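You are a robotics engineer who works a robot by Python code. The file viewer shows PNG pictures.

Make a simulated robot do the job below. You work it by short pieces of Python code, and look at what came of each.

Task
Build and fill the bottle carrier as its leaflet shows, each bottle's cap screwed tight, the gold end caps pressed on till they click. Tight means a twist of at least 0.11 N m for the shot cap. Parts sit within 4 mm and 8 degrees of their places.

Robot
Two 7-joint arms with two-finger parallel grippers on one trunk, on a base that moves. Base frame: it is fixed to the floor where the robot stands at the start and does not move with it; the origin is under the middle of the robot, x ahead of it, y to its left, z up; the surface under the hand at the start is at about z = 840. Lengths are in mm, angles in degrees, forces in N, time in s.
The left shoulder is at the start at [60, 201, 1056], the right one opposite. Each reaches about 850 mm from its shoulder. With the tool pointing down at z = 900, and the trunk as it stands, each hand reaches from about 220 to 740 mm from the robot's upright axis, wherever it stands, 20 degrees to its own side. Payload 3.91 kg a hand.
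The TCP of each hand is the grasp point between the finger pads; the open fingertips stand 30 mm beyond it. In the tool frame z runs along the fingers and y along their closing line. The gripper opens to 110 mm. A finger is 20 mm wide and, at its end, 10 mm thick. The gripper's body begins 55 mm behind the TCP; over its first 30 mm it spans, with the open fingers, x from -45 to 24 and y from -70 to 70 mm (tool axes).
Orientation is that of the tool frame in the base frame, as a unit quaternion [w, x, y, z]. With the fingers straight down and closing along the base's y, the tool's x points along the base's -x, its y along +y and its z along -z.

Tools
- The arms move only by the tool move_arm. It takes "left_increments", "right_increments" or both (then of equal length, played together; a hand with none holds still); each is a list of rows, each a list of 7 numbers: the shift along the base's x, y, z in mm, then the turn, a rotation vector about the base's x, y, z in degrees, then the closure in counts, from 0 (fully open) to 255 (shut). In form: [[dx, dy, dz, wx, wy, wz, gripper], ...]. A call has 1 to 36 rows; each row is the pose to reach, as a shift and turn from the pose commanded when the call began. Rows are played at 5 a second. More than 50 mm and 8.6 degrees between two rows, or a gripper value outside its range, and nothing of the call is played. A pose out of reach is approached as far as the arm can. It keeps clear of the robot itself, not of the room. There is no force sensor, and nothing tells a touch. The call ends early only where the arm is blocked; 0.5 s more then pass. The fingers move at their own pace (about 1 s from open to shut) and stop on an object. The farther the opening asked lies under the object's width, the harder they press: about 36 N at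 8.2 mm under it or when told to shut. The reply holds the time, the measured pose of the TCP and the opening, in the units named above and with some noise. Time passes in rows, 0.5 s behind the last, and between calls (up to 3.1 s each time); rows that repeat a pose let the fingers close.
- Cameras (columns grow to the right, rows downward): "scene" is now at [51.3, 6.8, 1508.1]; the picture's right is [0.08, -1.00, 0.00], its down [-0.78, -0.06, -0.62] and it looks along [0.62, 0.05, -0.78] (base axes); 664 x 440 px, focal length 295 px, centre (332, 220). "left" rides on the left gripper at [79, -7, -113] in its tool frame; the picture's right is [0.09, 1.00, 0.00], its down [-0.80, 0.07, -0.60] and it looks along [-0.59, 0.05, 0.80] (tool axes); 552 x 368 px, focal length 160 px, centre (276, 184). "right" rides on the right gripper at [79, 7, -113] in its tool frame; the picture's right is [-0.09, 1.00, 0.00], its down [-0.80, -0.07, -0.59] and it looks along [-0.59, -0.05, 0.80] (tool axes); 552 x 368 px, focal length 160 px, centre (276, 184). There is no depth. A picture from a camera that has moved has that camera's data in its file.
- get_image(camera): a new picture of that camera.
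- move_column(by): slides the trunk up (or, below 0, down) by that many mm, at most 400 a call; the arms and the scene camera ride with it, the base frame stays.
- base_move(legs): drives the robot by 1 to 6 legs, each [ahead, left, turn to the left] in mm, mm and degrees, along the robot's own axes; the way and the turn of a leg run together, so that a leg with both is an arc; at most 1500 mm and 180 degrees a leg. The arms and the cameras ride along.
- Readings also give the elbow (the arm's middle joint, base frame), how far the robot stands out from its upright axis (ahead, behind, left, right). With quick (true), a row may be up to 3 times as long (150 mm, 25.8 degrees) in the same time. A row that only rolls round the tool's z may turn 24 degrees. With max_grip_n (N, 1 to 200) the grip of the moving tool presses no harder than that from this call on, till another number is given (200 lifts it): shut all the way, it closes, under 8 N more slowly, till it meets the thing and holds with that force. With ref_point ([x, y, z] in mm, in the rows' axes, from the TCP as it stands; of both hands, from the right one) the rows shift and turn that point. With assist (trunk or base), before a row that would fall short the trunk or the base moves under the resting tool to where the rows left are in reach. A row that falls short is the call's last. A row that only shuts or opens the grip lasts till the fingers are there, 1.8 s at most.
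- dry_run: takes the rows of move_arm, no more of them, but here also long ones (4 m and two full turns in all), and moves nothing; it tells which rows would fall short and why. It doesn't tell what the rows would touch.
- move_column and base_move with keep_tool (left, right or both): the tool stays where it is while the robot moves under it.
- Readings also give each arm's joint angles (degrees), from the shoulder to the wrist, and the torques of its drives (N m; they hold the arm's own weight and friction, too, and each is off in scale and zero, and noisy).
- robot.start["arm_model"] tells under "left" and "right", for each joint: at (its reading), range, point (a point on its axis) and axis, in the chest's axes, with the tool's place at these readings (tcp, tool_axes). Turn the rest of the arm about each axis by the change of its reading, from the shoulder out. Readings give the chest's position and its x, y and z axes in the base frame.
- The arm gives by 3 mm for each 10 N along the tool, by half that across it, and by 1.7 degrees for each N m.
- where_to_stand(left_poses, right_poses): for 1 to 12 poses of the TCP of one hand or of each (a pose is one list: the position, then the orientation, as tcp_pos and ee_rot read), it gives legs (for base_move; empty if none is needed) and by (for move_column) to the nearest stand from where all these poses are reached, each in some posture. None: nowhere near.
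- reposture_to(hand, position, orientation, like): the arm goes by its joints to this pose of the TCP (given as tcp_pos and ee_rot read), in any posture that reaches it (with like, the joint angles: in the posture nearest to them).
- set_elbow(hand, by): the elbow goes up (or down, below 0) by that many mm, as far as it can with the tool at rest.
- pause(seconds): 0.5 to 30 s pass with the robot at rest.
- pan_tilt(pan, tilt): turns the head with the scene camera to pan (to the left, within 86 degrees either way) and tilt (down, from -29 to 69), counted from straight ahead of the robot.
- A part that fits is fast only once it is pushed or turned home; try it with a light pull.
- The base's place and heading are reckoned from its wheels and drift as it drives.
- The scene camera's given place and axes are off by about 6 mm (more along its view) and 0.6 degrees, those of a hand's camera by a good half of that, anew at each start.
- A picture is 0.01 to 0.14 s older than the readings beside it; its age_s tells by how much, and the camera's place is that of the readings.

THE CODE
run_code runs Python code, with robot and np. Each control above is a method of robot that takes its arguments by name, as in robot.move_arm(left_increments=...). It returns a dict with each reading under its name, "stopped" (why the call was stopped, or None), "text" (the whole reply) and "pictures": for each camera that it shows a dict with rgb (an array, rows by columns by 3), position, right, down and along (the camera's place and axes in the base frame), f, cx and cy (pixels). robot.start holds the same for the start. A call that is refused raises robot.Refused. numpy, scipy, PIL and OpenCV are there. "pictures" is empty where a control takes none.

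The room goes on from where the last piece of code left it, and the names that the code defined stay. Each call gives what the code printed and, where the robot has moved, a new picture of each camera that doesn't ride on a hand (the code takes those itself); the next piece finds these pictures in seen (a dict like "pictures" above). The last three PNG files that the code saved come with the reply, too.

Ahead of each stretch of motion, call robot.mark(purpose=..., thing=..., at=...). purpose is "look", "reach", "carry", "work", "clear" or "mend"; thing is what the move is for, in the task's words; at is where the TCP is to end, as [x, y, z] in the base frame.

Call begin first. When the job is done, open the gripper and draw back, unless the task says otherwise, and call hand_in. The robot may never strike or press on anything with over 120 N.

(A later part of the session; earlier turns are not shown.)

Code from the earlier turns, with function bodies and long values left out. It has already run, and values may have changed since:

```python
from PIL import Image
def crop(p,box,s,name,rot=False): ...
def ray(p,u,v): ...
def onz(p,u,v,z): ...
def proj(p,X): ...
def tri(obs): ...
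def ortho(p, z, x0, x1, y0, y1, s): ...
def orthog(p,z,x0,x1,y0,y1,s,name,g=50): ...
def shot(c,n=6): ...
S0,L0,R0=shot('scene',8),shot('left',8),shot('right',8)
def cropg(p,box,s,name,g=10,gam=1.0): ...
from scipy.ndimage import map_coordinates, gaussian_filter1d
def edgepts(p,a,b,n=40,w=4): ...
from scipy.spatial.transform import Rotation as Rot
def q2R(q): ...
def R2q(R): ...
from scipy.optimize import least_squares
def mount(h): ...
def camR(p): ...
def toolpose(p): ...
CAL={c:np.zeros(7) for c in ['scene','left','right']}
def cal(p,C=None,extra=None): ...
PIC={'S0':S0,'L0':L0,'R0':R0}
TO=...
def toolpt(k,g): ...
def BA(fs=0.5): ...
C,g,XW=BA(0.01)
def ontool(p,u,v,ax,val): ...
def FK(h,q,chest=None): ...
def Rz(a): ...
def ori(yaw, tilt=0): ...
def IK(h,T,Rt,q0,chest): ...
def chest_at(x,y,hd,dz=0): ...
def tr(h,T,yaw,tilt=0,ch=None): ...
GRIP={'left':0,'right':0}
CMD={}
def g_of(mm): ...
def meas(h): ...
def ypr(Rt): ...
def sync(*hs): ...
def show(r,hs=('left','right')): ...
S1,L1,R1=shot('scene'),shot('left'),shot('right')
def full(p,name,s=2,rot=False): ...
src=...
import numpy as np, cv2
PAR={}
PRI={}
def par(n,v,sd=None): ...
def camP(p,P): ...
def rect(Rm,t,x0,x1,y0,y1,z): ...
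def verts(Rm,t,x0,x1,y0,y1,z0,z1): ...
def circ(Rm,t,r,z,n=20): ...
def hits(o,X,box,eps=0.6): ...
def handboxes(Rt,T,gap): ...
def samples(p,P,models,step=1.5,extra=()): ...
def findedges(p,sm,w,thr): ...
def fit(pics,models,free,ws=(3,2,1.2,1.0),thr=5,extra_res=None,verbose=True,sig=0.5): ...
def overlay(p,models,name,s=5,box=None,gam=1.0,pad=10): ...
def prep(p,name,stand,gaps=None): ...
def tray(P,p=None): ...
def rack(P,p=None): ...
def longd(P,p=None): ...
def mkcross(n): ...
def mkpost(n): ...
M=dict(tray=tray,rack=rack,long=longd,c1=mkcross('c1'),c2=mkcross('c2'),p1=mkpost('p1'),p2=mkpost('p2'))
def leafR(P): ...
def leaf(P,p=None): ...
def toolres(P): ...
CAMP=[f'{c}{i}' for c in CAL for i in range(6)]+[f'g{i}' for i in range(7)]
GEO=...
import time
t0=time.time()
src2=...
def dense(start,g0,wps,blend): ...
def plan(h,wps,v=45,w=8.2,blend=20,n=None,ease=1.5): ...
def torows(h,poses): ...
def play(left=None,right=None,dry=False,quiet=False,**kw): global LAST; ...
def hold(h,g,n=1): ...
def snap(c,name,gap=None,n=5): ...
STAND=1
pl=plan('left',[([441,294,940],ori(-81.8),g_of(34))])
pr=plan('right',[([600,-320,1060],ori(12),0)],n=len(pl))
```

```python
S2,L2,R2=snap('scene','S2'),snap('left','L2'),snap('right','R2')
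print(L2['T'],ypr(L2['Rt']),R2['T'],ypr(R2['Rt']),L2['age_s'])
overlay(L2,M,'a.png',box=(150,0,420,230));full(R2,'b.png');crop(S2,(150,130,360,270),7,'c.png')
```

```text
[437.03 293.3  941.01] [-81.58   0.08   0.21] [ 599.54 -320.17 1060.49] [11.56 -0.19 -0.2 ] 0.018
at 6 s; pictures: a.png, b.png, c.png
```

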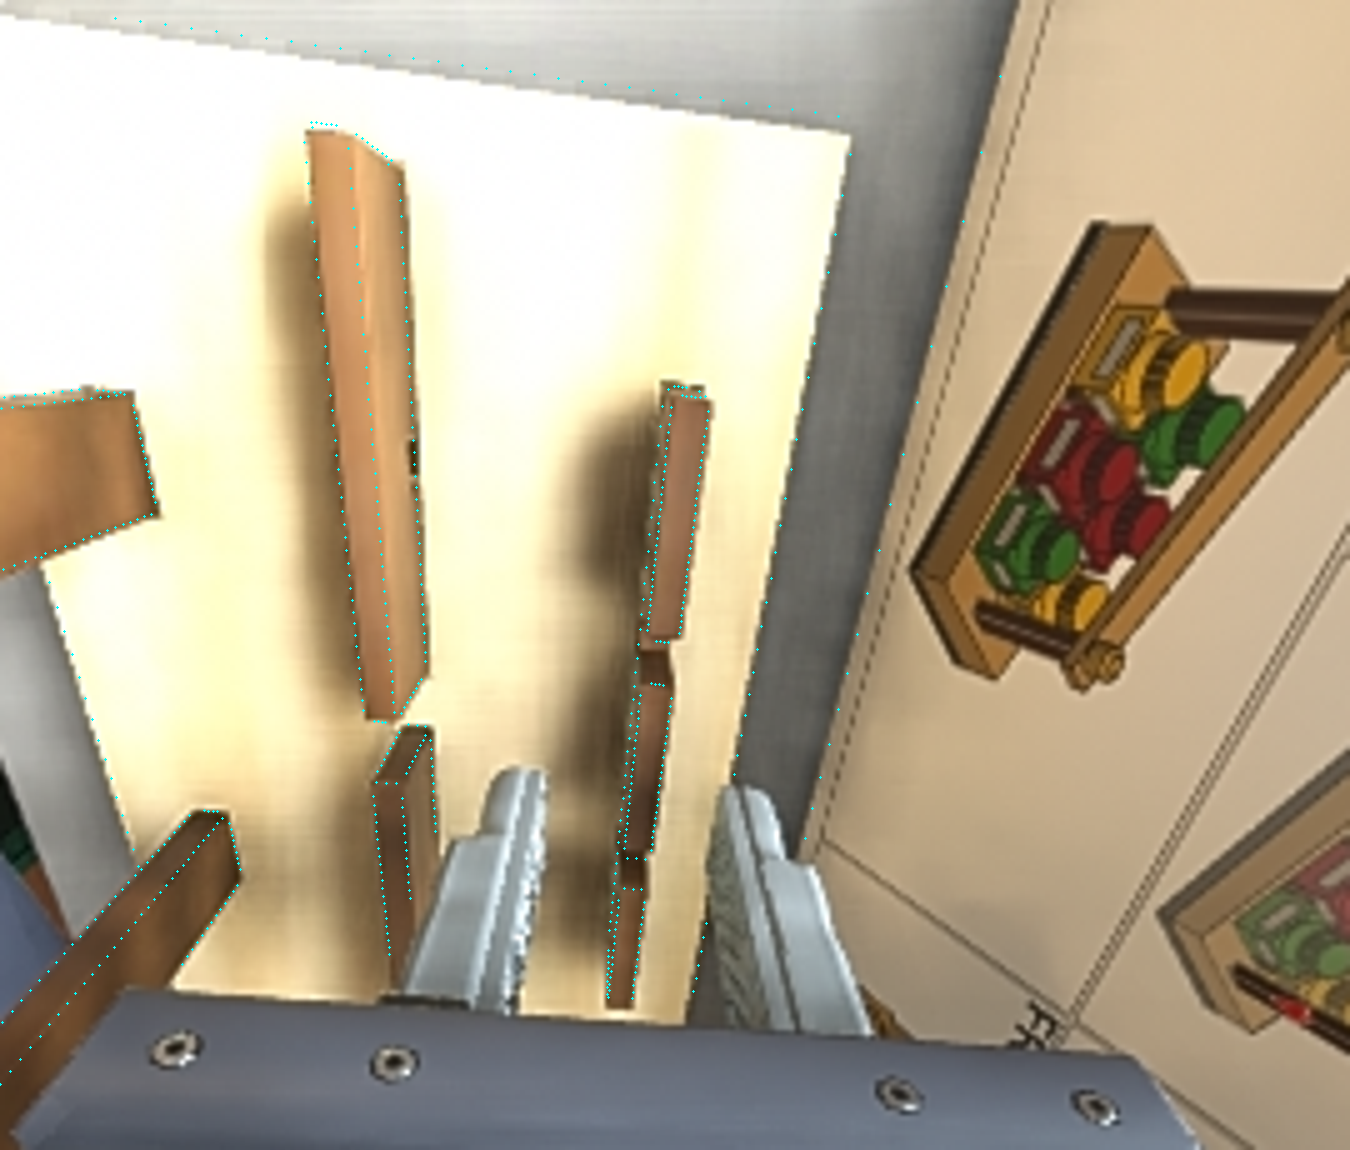

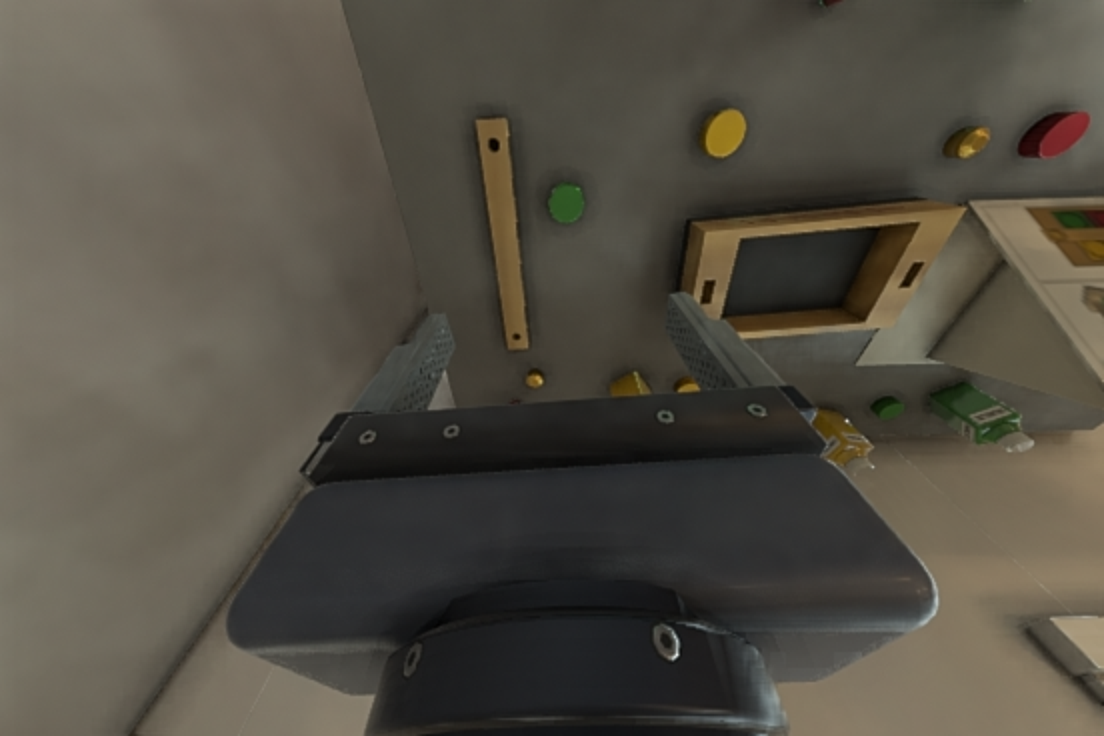

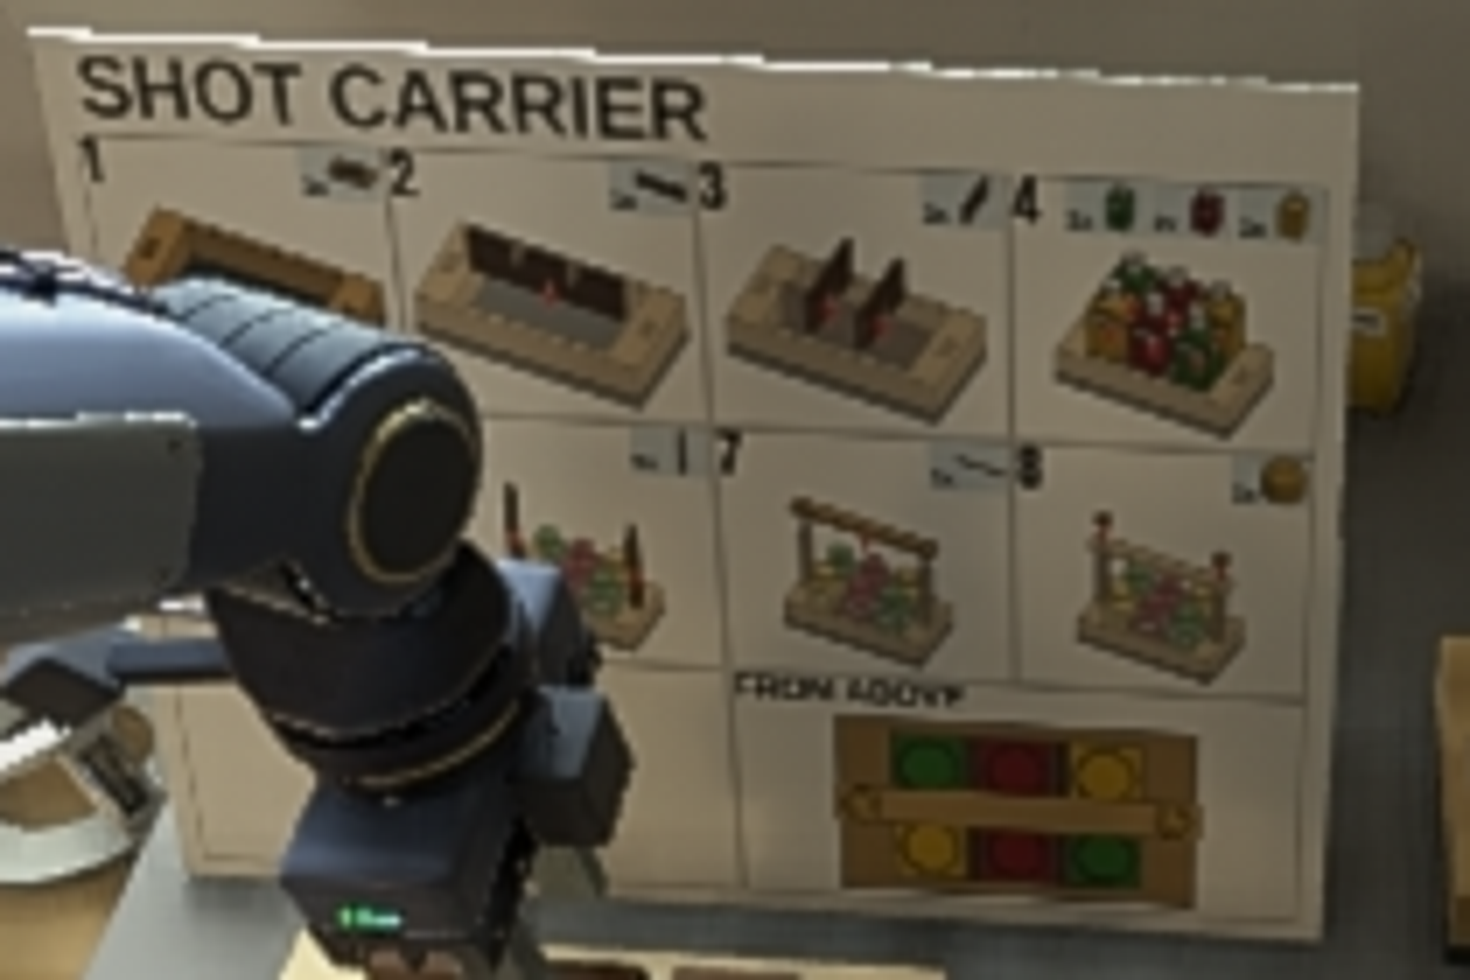

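```python
r2=camP(R2,PAR)
cropg(R2,(390,130,552,240),9,'a.png',gam=0.7)
print('green cap',onz(r2,444,204,849),'green neck',onz(r2,509,221,930),'base',onz(r2,468,199,841),'yellow neck',onz(r2,431,232,930))
print('plate',onz(r2,428,182,843),onz(r2,466,180,843),onz(r2,483,104,843))
R2['skip']=('leaf',);L2['skip']=('leaf',)
fit([S0,L0,R0,S1,L1,R1,S2,L2,R2],M,GEO+CAMP+['st0x','st0y','st0h'],ws=(2.5,1.0),extra_res=toolres)
overlay(L2,M,'b.png',box=(150,0,420,230));overlay(R2,{'tray':tray},'c.png',s=8)
```

```text
green cap [778.3  171.83 849.  ] green neck [747.34 235.8  930.  ] base [759.21 236.92 841.  ] yellow neck [805.46  84.51 930.  ]
plate [716.37  83.26 843.  ] [699.5  175.12 843.  ] [535.82  63.57 843.  ]
tx=610.33(0.11), ty=-77.84(0.11), th=11.72(0.04), tz=885.40(0.56), tLo=211.85(0.15), tWo=112.86(0.13), tLi=148.90(0.15), tWi=96.36(0.13), tm=92.99(0.11), tml=24.48(0.37), tmw=10.19(0.22), tfl=852.17(0.57), tzb=851.20(0.59), rx=382.38(0.09), ry=286.50(0.09), rh=8.22(0.04), rz=856.91(0.56), rL=230.54(0.13), rW=170.13(0.15), lx=441.25(0.06), ly=294.63(0.12), lh=8.02(0.05), dz=890.05(0.56), lL=147.81(0.28), dt=7.02(0.05), lsp=26.00(0.16), lsw=10.28(0.31), c1x=390.13(0.07), c1y=231.87(0.16), c2x=374.50(0.07), c2y=340.06(0.12), cL=94.26(0.17), p1x=330.33(0.09), p1y=228.26(0.11), p2x=315.74(0.09), p2y=326.61(0.11), pz=984.07(0.54), pw=22.76(0.07), pt=8.97(0.07), pinz=1004.69(0.59), pinr=2.87(0.12), fx=500.00(0.16), fy=268.43(0.19), fz=843.04(0.63), fh=8.30(0.05), fa=30.25(0.09), fW=420.01(0.35), fH=300.86(0.26), scene0=3.57(0.39), scene1=-0.29(0.49), scene2=13.93(0.51), scene3=-0.53(0.03), scene4=0.45(0.03), scene5=0.47(0.02), left0=-0.59(0.06), left1=0.91(0.32), left2=-5.27(0.47), left3=0.38(0.02), left4=0.27(0.02), left5=-0.23(0.01), right0=-3.33(0.05), right1=3.17(0.32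), right2=-1.07(0.48), right3=0.10(0.03), right4=0.23(0.02), right5=0.09(0.01), g0=22.27(0.24), g1=25.35(0.09), g2=46.14(0.16), g3=-62.60(0.58), g4=9.56(0.12), g5=55.28(0.13), g6=29.95(0.48), st0x=-0.26(0.07), st0y=-0.84(0.07), st0h=0.00(0.01)
[('S0', 'tray', 203, 0.1), ('S0', 'rack', 153, 0.13), ('S0', 'long', 127, 0.23), ('S0', 'c1', 76, 0.23), ('S0', 'c2', 81, 0.33), ('S0', 'p1', 85, 0.22), ('S0', 'p2', 100, 0.21), ('S0', 'leaf', 121, 0.15), ('L0', 'tray', 389, 0.11), ('L0', 'rack', 158, 0.27), ('L0', 'long', 135, 0.31), ('L0', 'c1', 100, 0.31), ('L0', 'c2', 106, 0.34), ('L0', 'p1', 69, 0.47), ('L0', 'p2', 97, 0.2), ('L0', 'leaf', 73, 0.24), ('R0', 'tray', 89, 0.69), ('R0', 'rack', 124, 0.44), ('R0', 'long', 170, 0.24), ('R0', 'c1', 145, 0.3), ('R0', 'c2', 134, 0.17), ('R0', 'p1', 133, 0.42), ('R0', 'p2', 46, 0.46), ('R0', 'leaf', 47, 0.37), ('S1', 'tray', 211, 0.19), ('S1', 'rack', 152, 0.16), ('S1', 'long', 125, 0.18), ('S1', 'c1', 95, 0.14), ('S1', 'c2', 90, 0.15), ('S1', 'p1', 91, 0.12), ('S1', 'p2', 103, 0.16), ('S1', 'leaf', 128, 0.19), ('L1', 'tray', 490, 0.1), ('L1', 'rack', 103, 0.2), ('L1', 'long', 146, 0.47), ('L1', 'c1', 122, 0.68), ('L1', 'c2', 103, 0.32), ('L1', 'leaf', 107, 0.3), ('R1', 'tray', 380, 0.11), ('R1', 'rack', 102, 0.38), ('R1', 'long', 179, 0.39), ('R1', 'c1', 158, 0.3), ('R1', 'c2', 120, 0.42), ('R1', 'p1', 95, 0.54), ('R1', 'p2', 21, 0.31), ('R1', 'leaf', 61, 0.37), ('S2', 'tray', 400, 0.1), ('S2', 'rack', 134, 0.16), ('S2', 'long', 76, 0.22), ('S2', 'c1', 93, 0.14), ('S2', 'c2', 93, 0.19), ('S2', 'p1', 91, 0.16), ('S2', 'p2', 101, 0.12), ('S2', 'leaf', 108, 0.15), ('L2', 'rack', 88, 0.43), ('L2', 'long', 210, 0.24), ('L2', 'c1', 69, 0.34), ('L2', 'c2', 147, 0.29), ('L2', 'p1', 110, 0.11), ('L2', 'p2', 191, 0.38), ('R2', 'tray', 444, 0.1)]
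at 6 s; pictures: a.png, b.png, c.png
```

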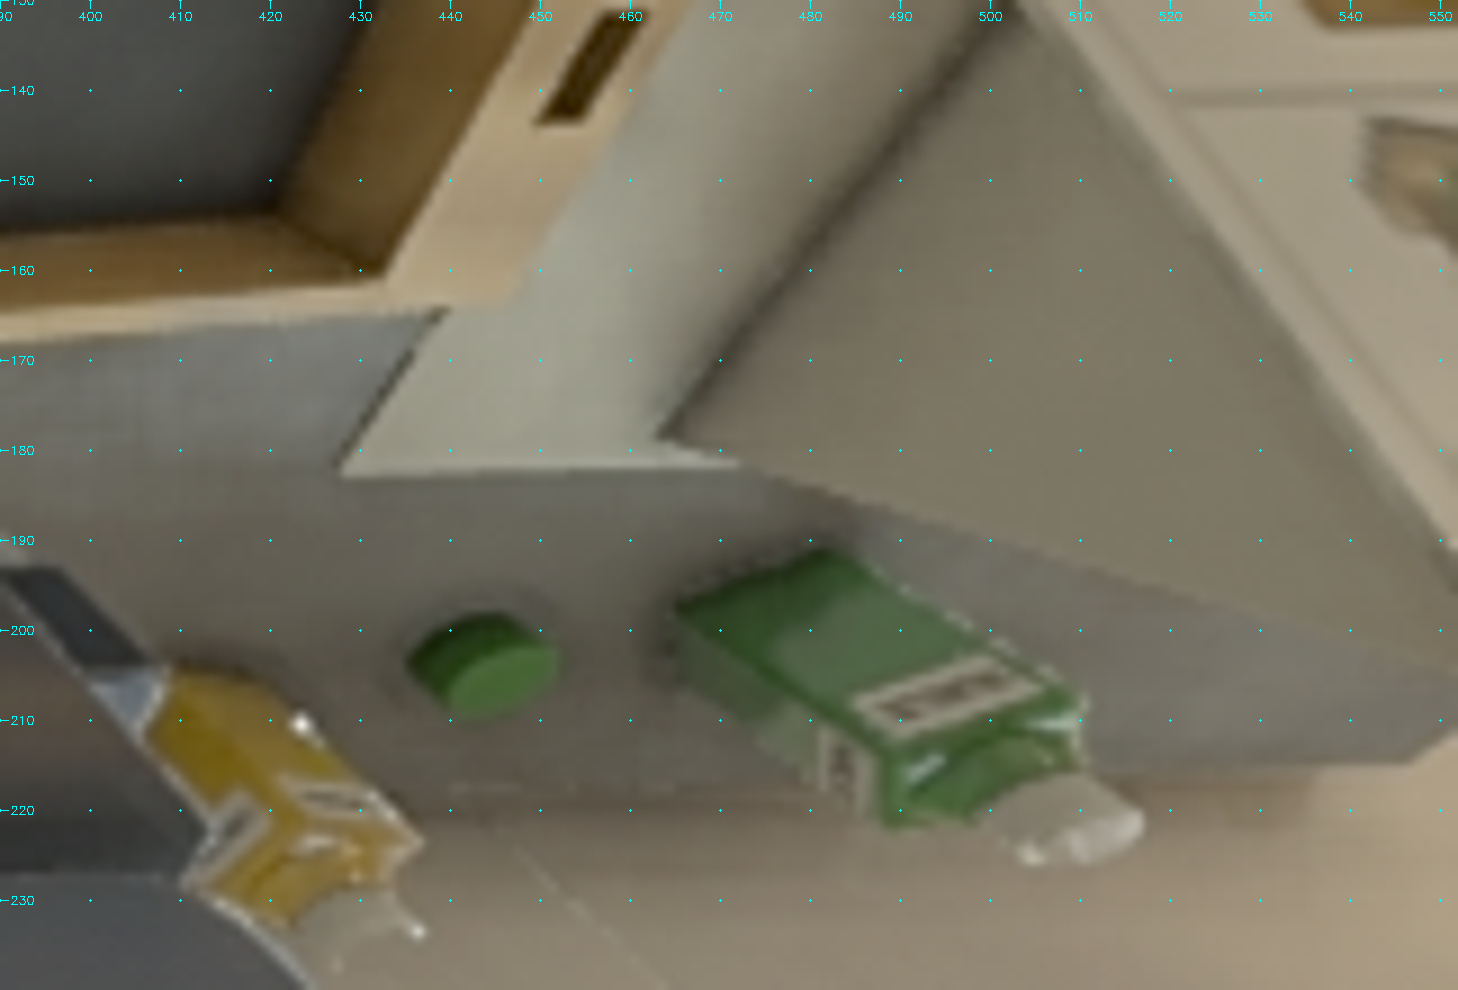

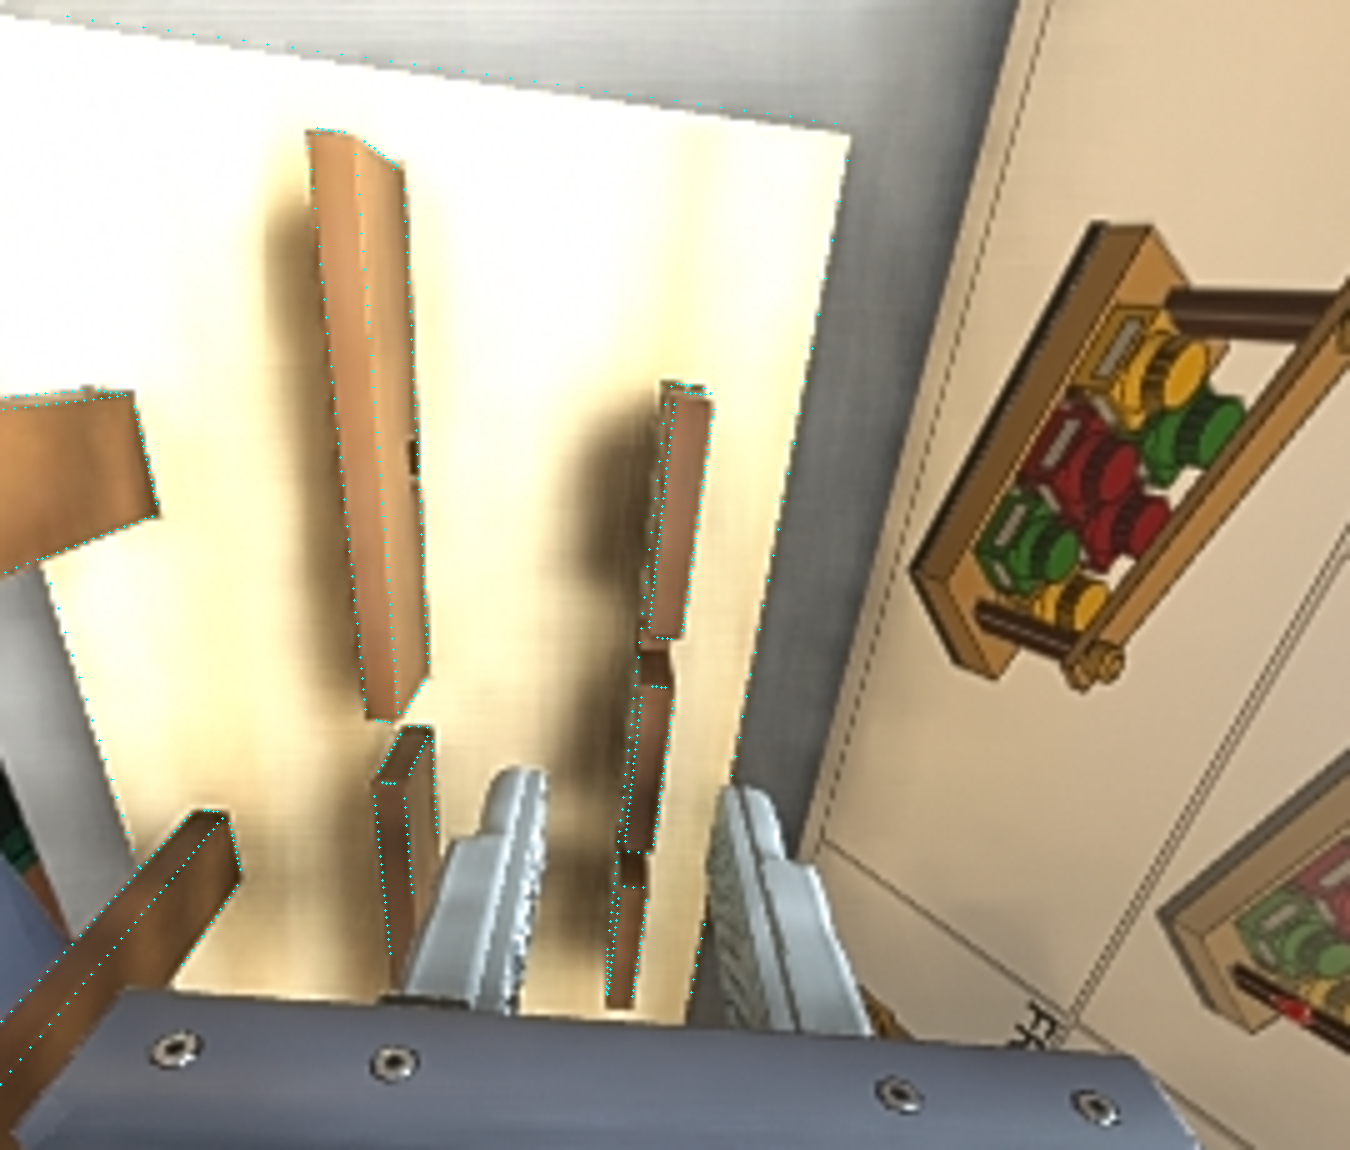

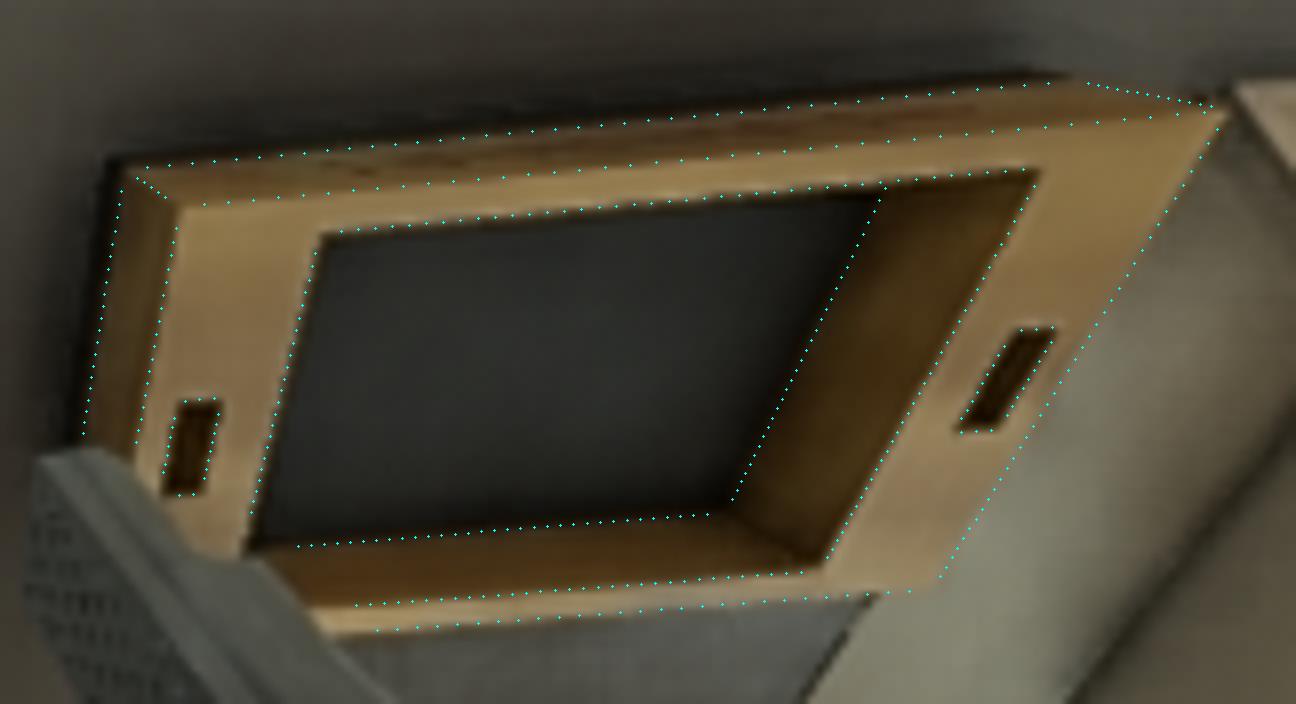

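```python
def go(h,wps,rel=True,**kw):
    if rel: sync(h)
    pk={k:kw.pop(k) for k in ('v','w','blend','n','ease') if k in kw}
    return play(**{h:plan(h,wps,**pk)},**kw)
r=go('left',[([441.2,294.6,901],ori(-82.0),g_of(24))],v=20)
```

```text
t 7.2 stopped None
left read [442.9 295.9 903.4] cam [441.78 294.38 901.53] ypr [-82.14  -0.19  -0.23] gap 28.7 q [  8.  22.   2. 120. -32.  41. -71.] elbow [ 245.  337. 1346.]
   dev [ 0.58 -0.22  0.53] read-dev [1.7 1.3 2.4] rot [-0.22  0.2  -0.14] tq [-3.14 -7.2   1.77 -5.15  0.12 -0.04  0.02]
base [108.9, -14.7, 8.1] chest [108.0, -10.7, 1055.8]
at 7 s; pictures: scene
```

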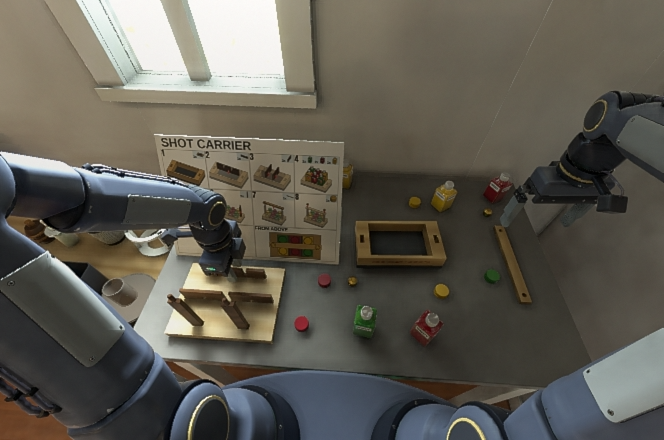

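```python
L3=snap('left','L3');L3['skip']=('leaf',);print(L3['T'],ypr(L3['Rt']))
overlay(L3,M,'b.png',box=(150,0,420,230))
```

```text
[441.78 294.38 901.53] [-82.14  -0.19  -0.23]
at 7 s; pictures: b.png
```

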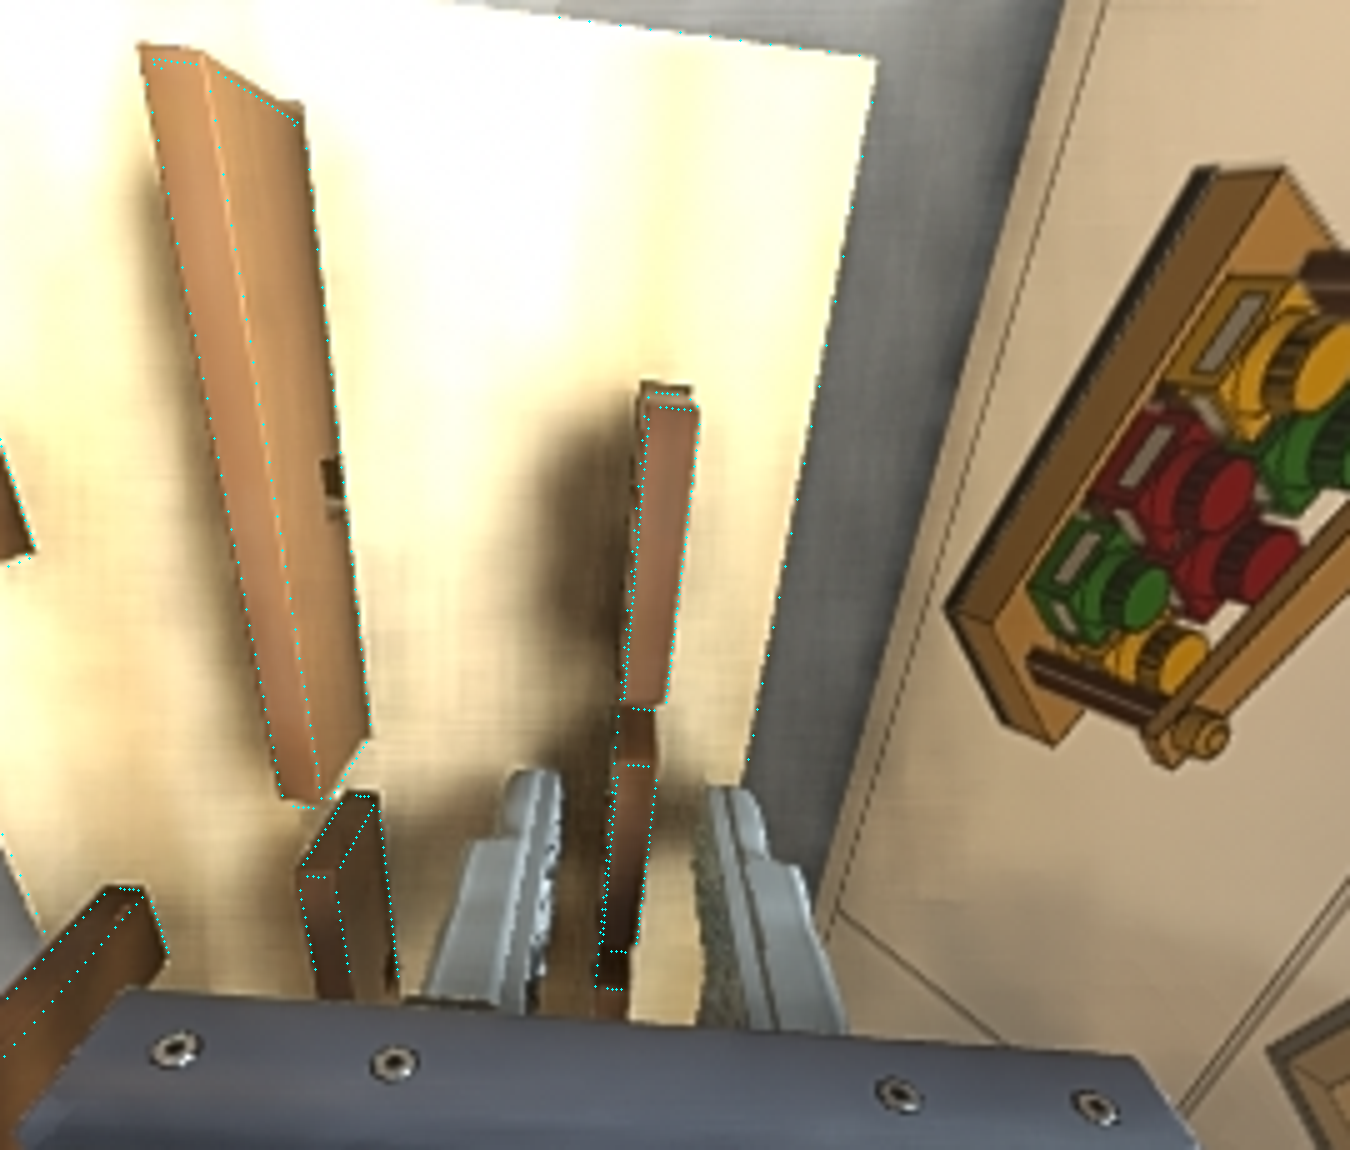

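```python
r=play(left=hold('left',255))
L4=snap('left','L4');L4['skip']=('leaf',)
if 3<r['left_finger_gap']<9:
    robot.mark(purpose='carry',thing='long divider',at=[610,-78,908])
    T,Rt=CMD['left']
    r=go('left',[(T+[0,0,62],Rt,255),([485,-25,975],ori(-80),255),([610.3,-77.8,956],ori(-78.3),255)],rel=False,blend=22,v=42,ease=2.5)
```

```text
t 7.8 stopped None
left read [442.8 295.2 902.9] cam [442.01 293.49 901.77] ypr [-82.23  -0.3   -0.38] gap 6.7 q [  8.  22.   2. 120. -32.  41. -71.] elbow [ 246.  337. 1343.]
   dev [ 0.81 -1.11  0.77] read-dev [1.6 0.6 1.9] rot [-0.35  0.33 -0.23] tq [-2.88 -8.15  1.76 -4.78  0.02 -0.09  0.05]
base [108.9, -14.7, 8.1] chest [108.0, -10.7, 1055.8]
t 11.8 stopped None
left read [612.1 -77.  958.2] cam [611.34 -77.06 957.37] ypr [-78.65  -0.23  -0.37] gap 6.7 q [-32.  62.  13.  62. -28.  72. -34.] elbow [ 398.  136. 1262.]
   dev [1.04 0.74 1.37] read-dev [1.8 0.8 2.2] rot [-0.3   0.32 -0.35] tq [ -3.97 -13.42   2.61  -6.98   0.14  -0.03   0.01]
base [108.9, -14.7, 8.1] chest [106.6, -12.5, 1056.3]
at 12 s; pictures: scene
```

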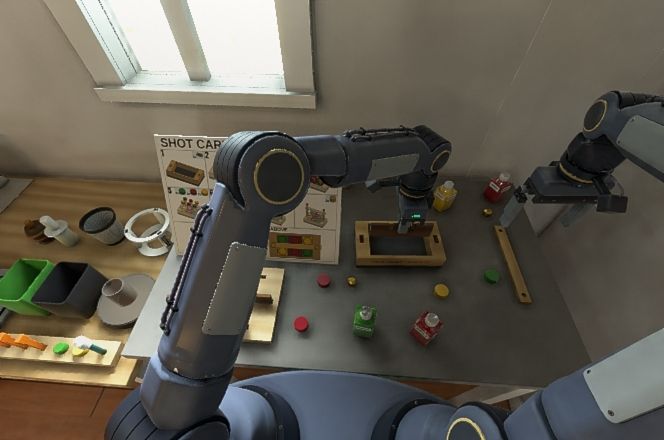

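```python
L5=snap('left','L5');L5['skip']=('leaf',);S5=snap('scene','S5');R5=snap('right','R5');print(L5['T'],ypr(L5['Rt']),R5['T'],ypr(R5['Rt']))
overlay(L5,{'tray':tray},'a.png',box=(180,20,400,230),s=6);crop(S5,(330,190,470,290),9,'b.png');crop(R5,(330,60,500,190),8,'c.png')
```

```text
[611.34 -77.06 957.37] [-78.65  -0.23  -0.37] [ 599.21 -320.39 1059.84] [11.64 -0.09 -0.14]
at 12 s; pictures: a.png, b.png, c.png
```

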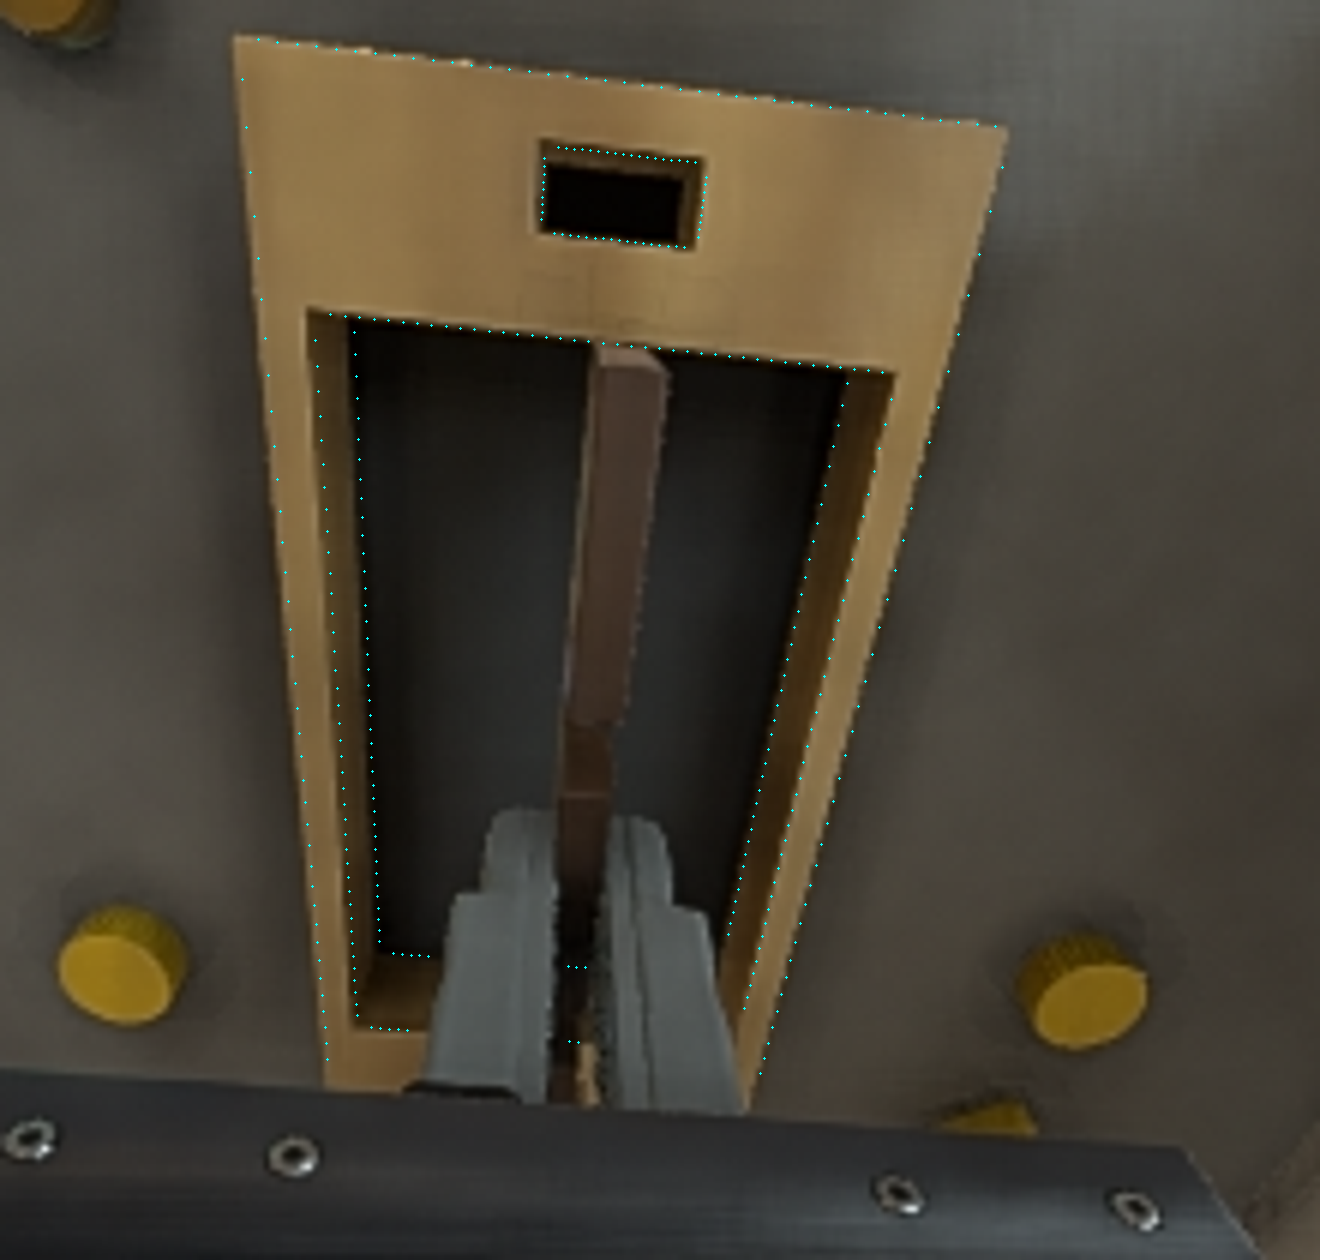

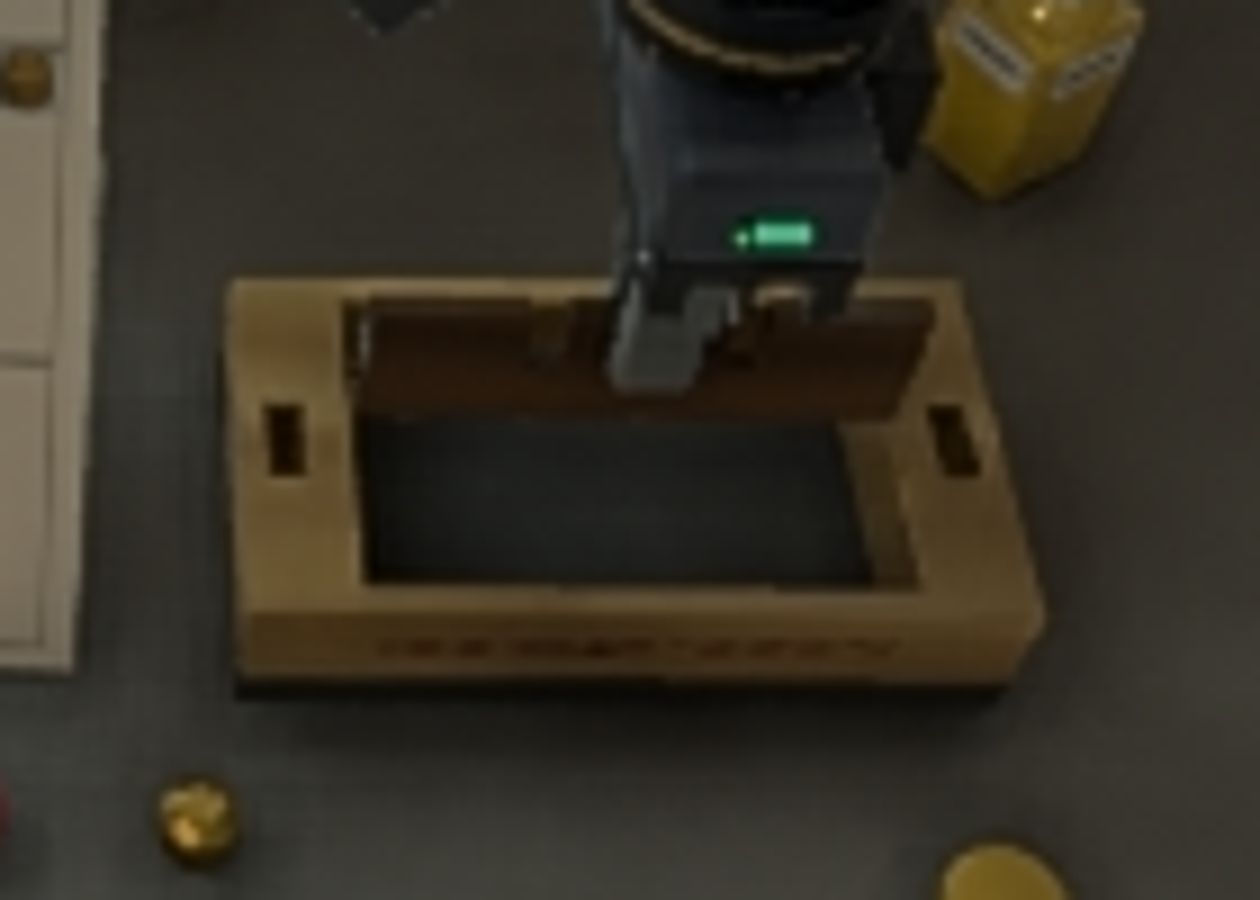

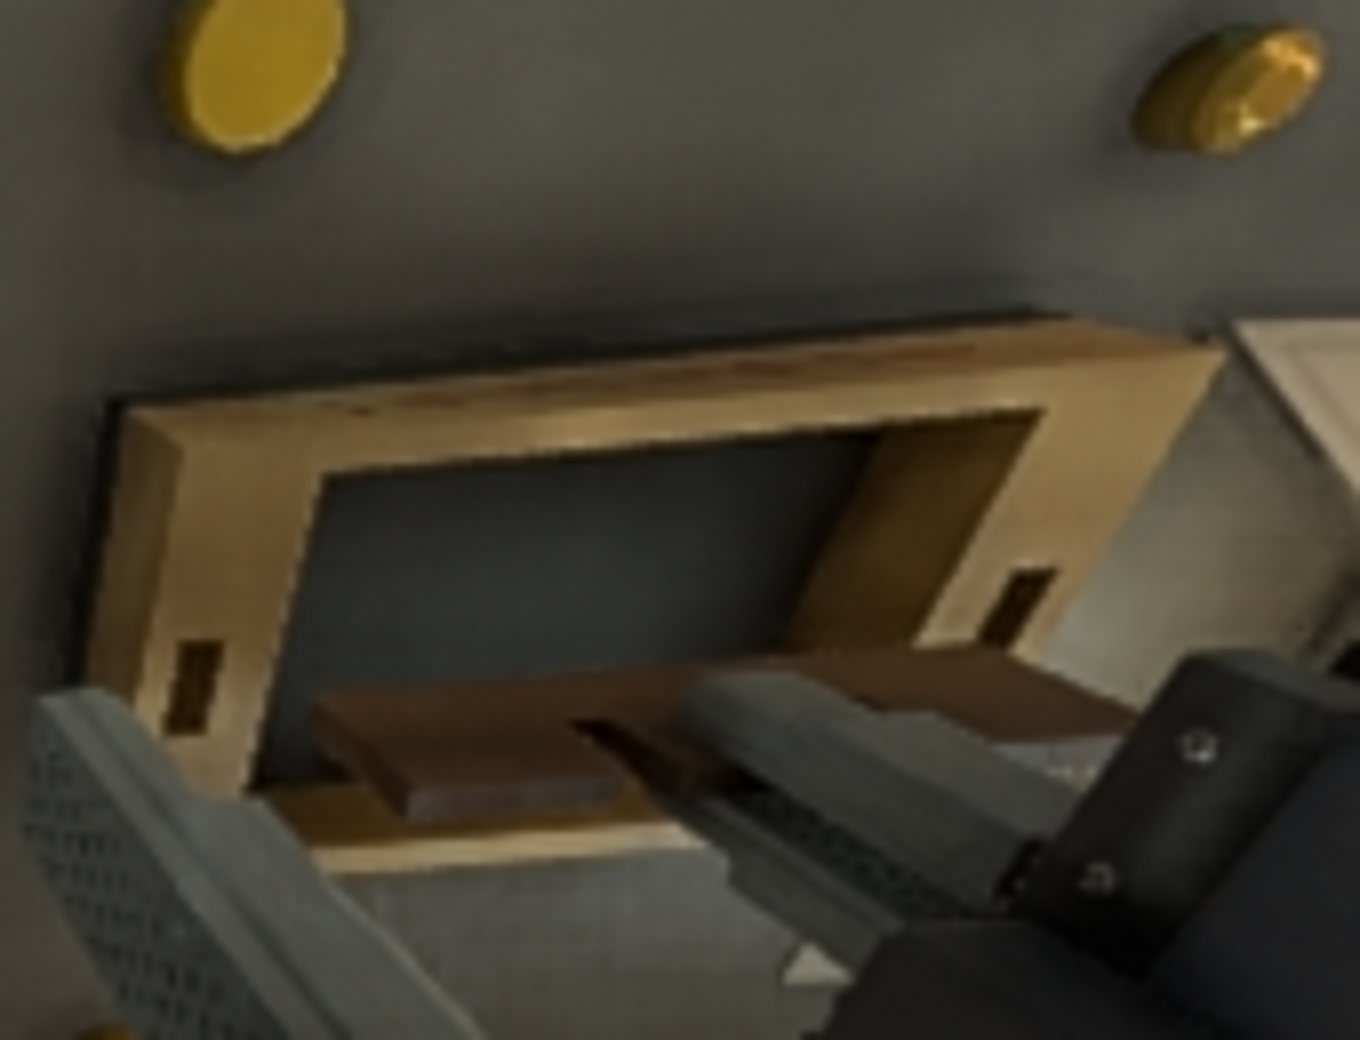

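```python
_camP=camP
def camP(p,P):
    q=_camP(p,P);n=p.get('name')
    if f'{n}_0' in P:
        d=[P[f'{n}_{i}'] for i in range(6)];A=Rot.from_rotvec(d[3:],degrees=True).as_matrix();o=p.get('T',q['position'])
        q.update(position=A@(q['position']-o)+o+d[:3],right=A@q['right'],down=A@q['down'],along=A@q['along'])
    return q
def pp(p,st=0.5,sr=0.15):
    for i in range(6):
        if f"{p['name']}_{i}" not in PAR: par(f"{p['name']}_{i}",0)
        PRI[f"{p['name']}_{i}"]=(0,st if i<3 else sr)
    return [f"{p['name']}_{i}" for i in range(6)]
def pose(P,n): return Rot.from_euler('ZYX',[P[n+'h'],P[n+'b'],P[n+'a']],degrees=True).as_matrix(),np.array([P[n+'x'],P[n+'y'],P[n+'z']])
def setpose(n,t,h,b=0,a=0,sdr=1.0):
    for k,v in zip('xyz',t): par(n+k,v);PRI.pop(n+k,None)
    par(n+'h',h);par(n+'b',b,sdr);par(n+'a',a,sdr)
    return [n+k for k in 'xyzhba']
def longH(P,p=None):
    A,t=pose(P,'H');a=P['dt']/2;e=[-P['lL']/2,-P['lsp']-P['lsw']/2,-P['lsp']+P['lsw']/2,P['lsp']-P['lsw']/2,P['lsp']+P['lsw']/2,P['lL']/2];s=[];b=[];h=P['dH']
    for i in (0,2,4): s+=rect(A,t,-a,a,e[i],e[i+1],0);b.append((A,t,(-a,e[i],-h),(a,e[i+1],0)))
    s+=verts(A,t,-a,a,e[0],e[5],-h,0)+rect(A,t,-a,a,e[0],e[5],-h);b.append((A,t,(-a,e[0],-h),(a,e[5],-h/2)))
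    return s,b
par('dH',48);fr=setpose('H',[610.8,-76.3,946],11.5)
for p in (R5,):
    p['occ']+=handboxes(L5['Rt'],L5['T'],6.7)
S5['occ']=handboxes(L5['Rt'],L5['T'],6.7)
MH=dict(tray=tray,long=longH)
fit([L5,S5,R5],MH,fr+['dH','lL','lsp','lsw','tLi','tWi','tfl']+pp(L5)+pp(S5,0.5,0.1)+pp(R5),ws=(3,2,1.2,1),thr=3)
def intray(X): return Rz(PAR['th']).T@(np.array(X,float)-[PAR['tx'],PAR['ty'],0])
def fromtray(u,v,z): return Rz(PAR['th'])@np.array([u,v,z],float)+[PAR['tx'],PAR['ty'],0]
A,t=pose(PAR,'H');print('bottom centre in tray',intray(t-A[:,2]*PAR['dH']),'top',intray(t))
overlay(L5,MH,'a.png',box=(220,50,350,230),s=7,gam=.7);overlay(S5,MH,'b.png',s=12,gam=.6);overlay(R5,MH,'c.png',s=8,gam=.7)
```

```text
Hx=611.30(0.15), Hy=-76.25(0.16), Hz=944.88(0.30), Hh=11.64(0.11), Hb=0.42(0.20), Ha=0.23(0.20), dH=45.98(0.51), lL=147.81(0.30), lsp=25.98(0.22), lsw=10.94(0.34), tLi=149.30(0.15), tWi=96.86(0.13), tfl=851.78(0.26), L5_0=0.66(0.16), L5_1=0.16(0.15), L5_2=-0.86(0.17), L5_3=-0.07(0.10), L5_4=-0.20(0.10), L5_5=0.07(0.04), S5_0=-0.04(0.45), S5_1=-0.07(0.46), S5_2=0.04(0.45), S5_3=-0.01(0.05), S5_4=0.00(0.04), S5_5=0.01(0.06), R5_0=0.21(0.34), R5_1=-0.97(0.23), R5_2=-0.05(0.41), R5_3=0.17(0.06), R5_4=-0.13(0.09), R5_5=-0.11(0.06)
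[('L5', 'tray', 372, 0.1), ('L5', 'long', 142, 0.12), ('S5', 'tray', 302, 0.1), ('S5', 'long', 89, 0.16), ('R5', 'tray', 344, 0.1), ('R5', 'long', 114, 0.18)]
bottom centre in tray [  0.94   1.55 898.9 ] top [  1.28   1.36 944.88]
at 12 s; pictures: a.png, b.png, c.png
```

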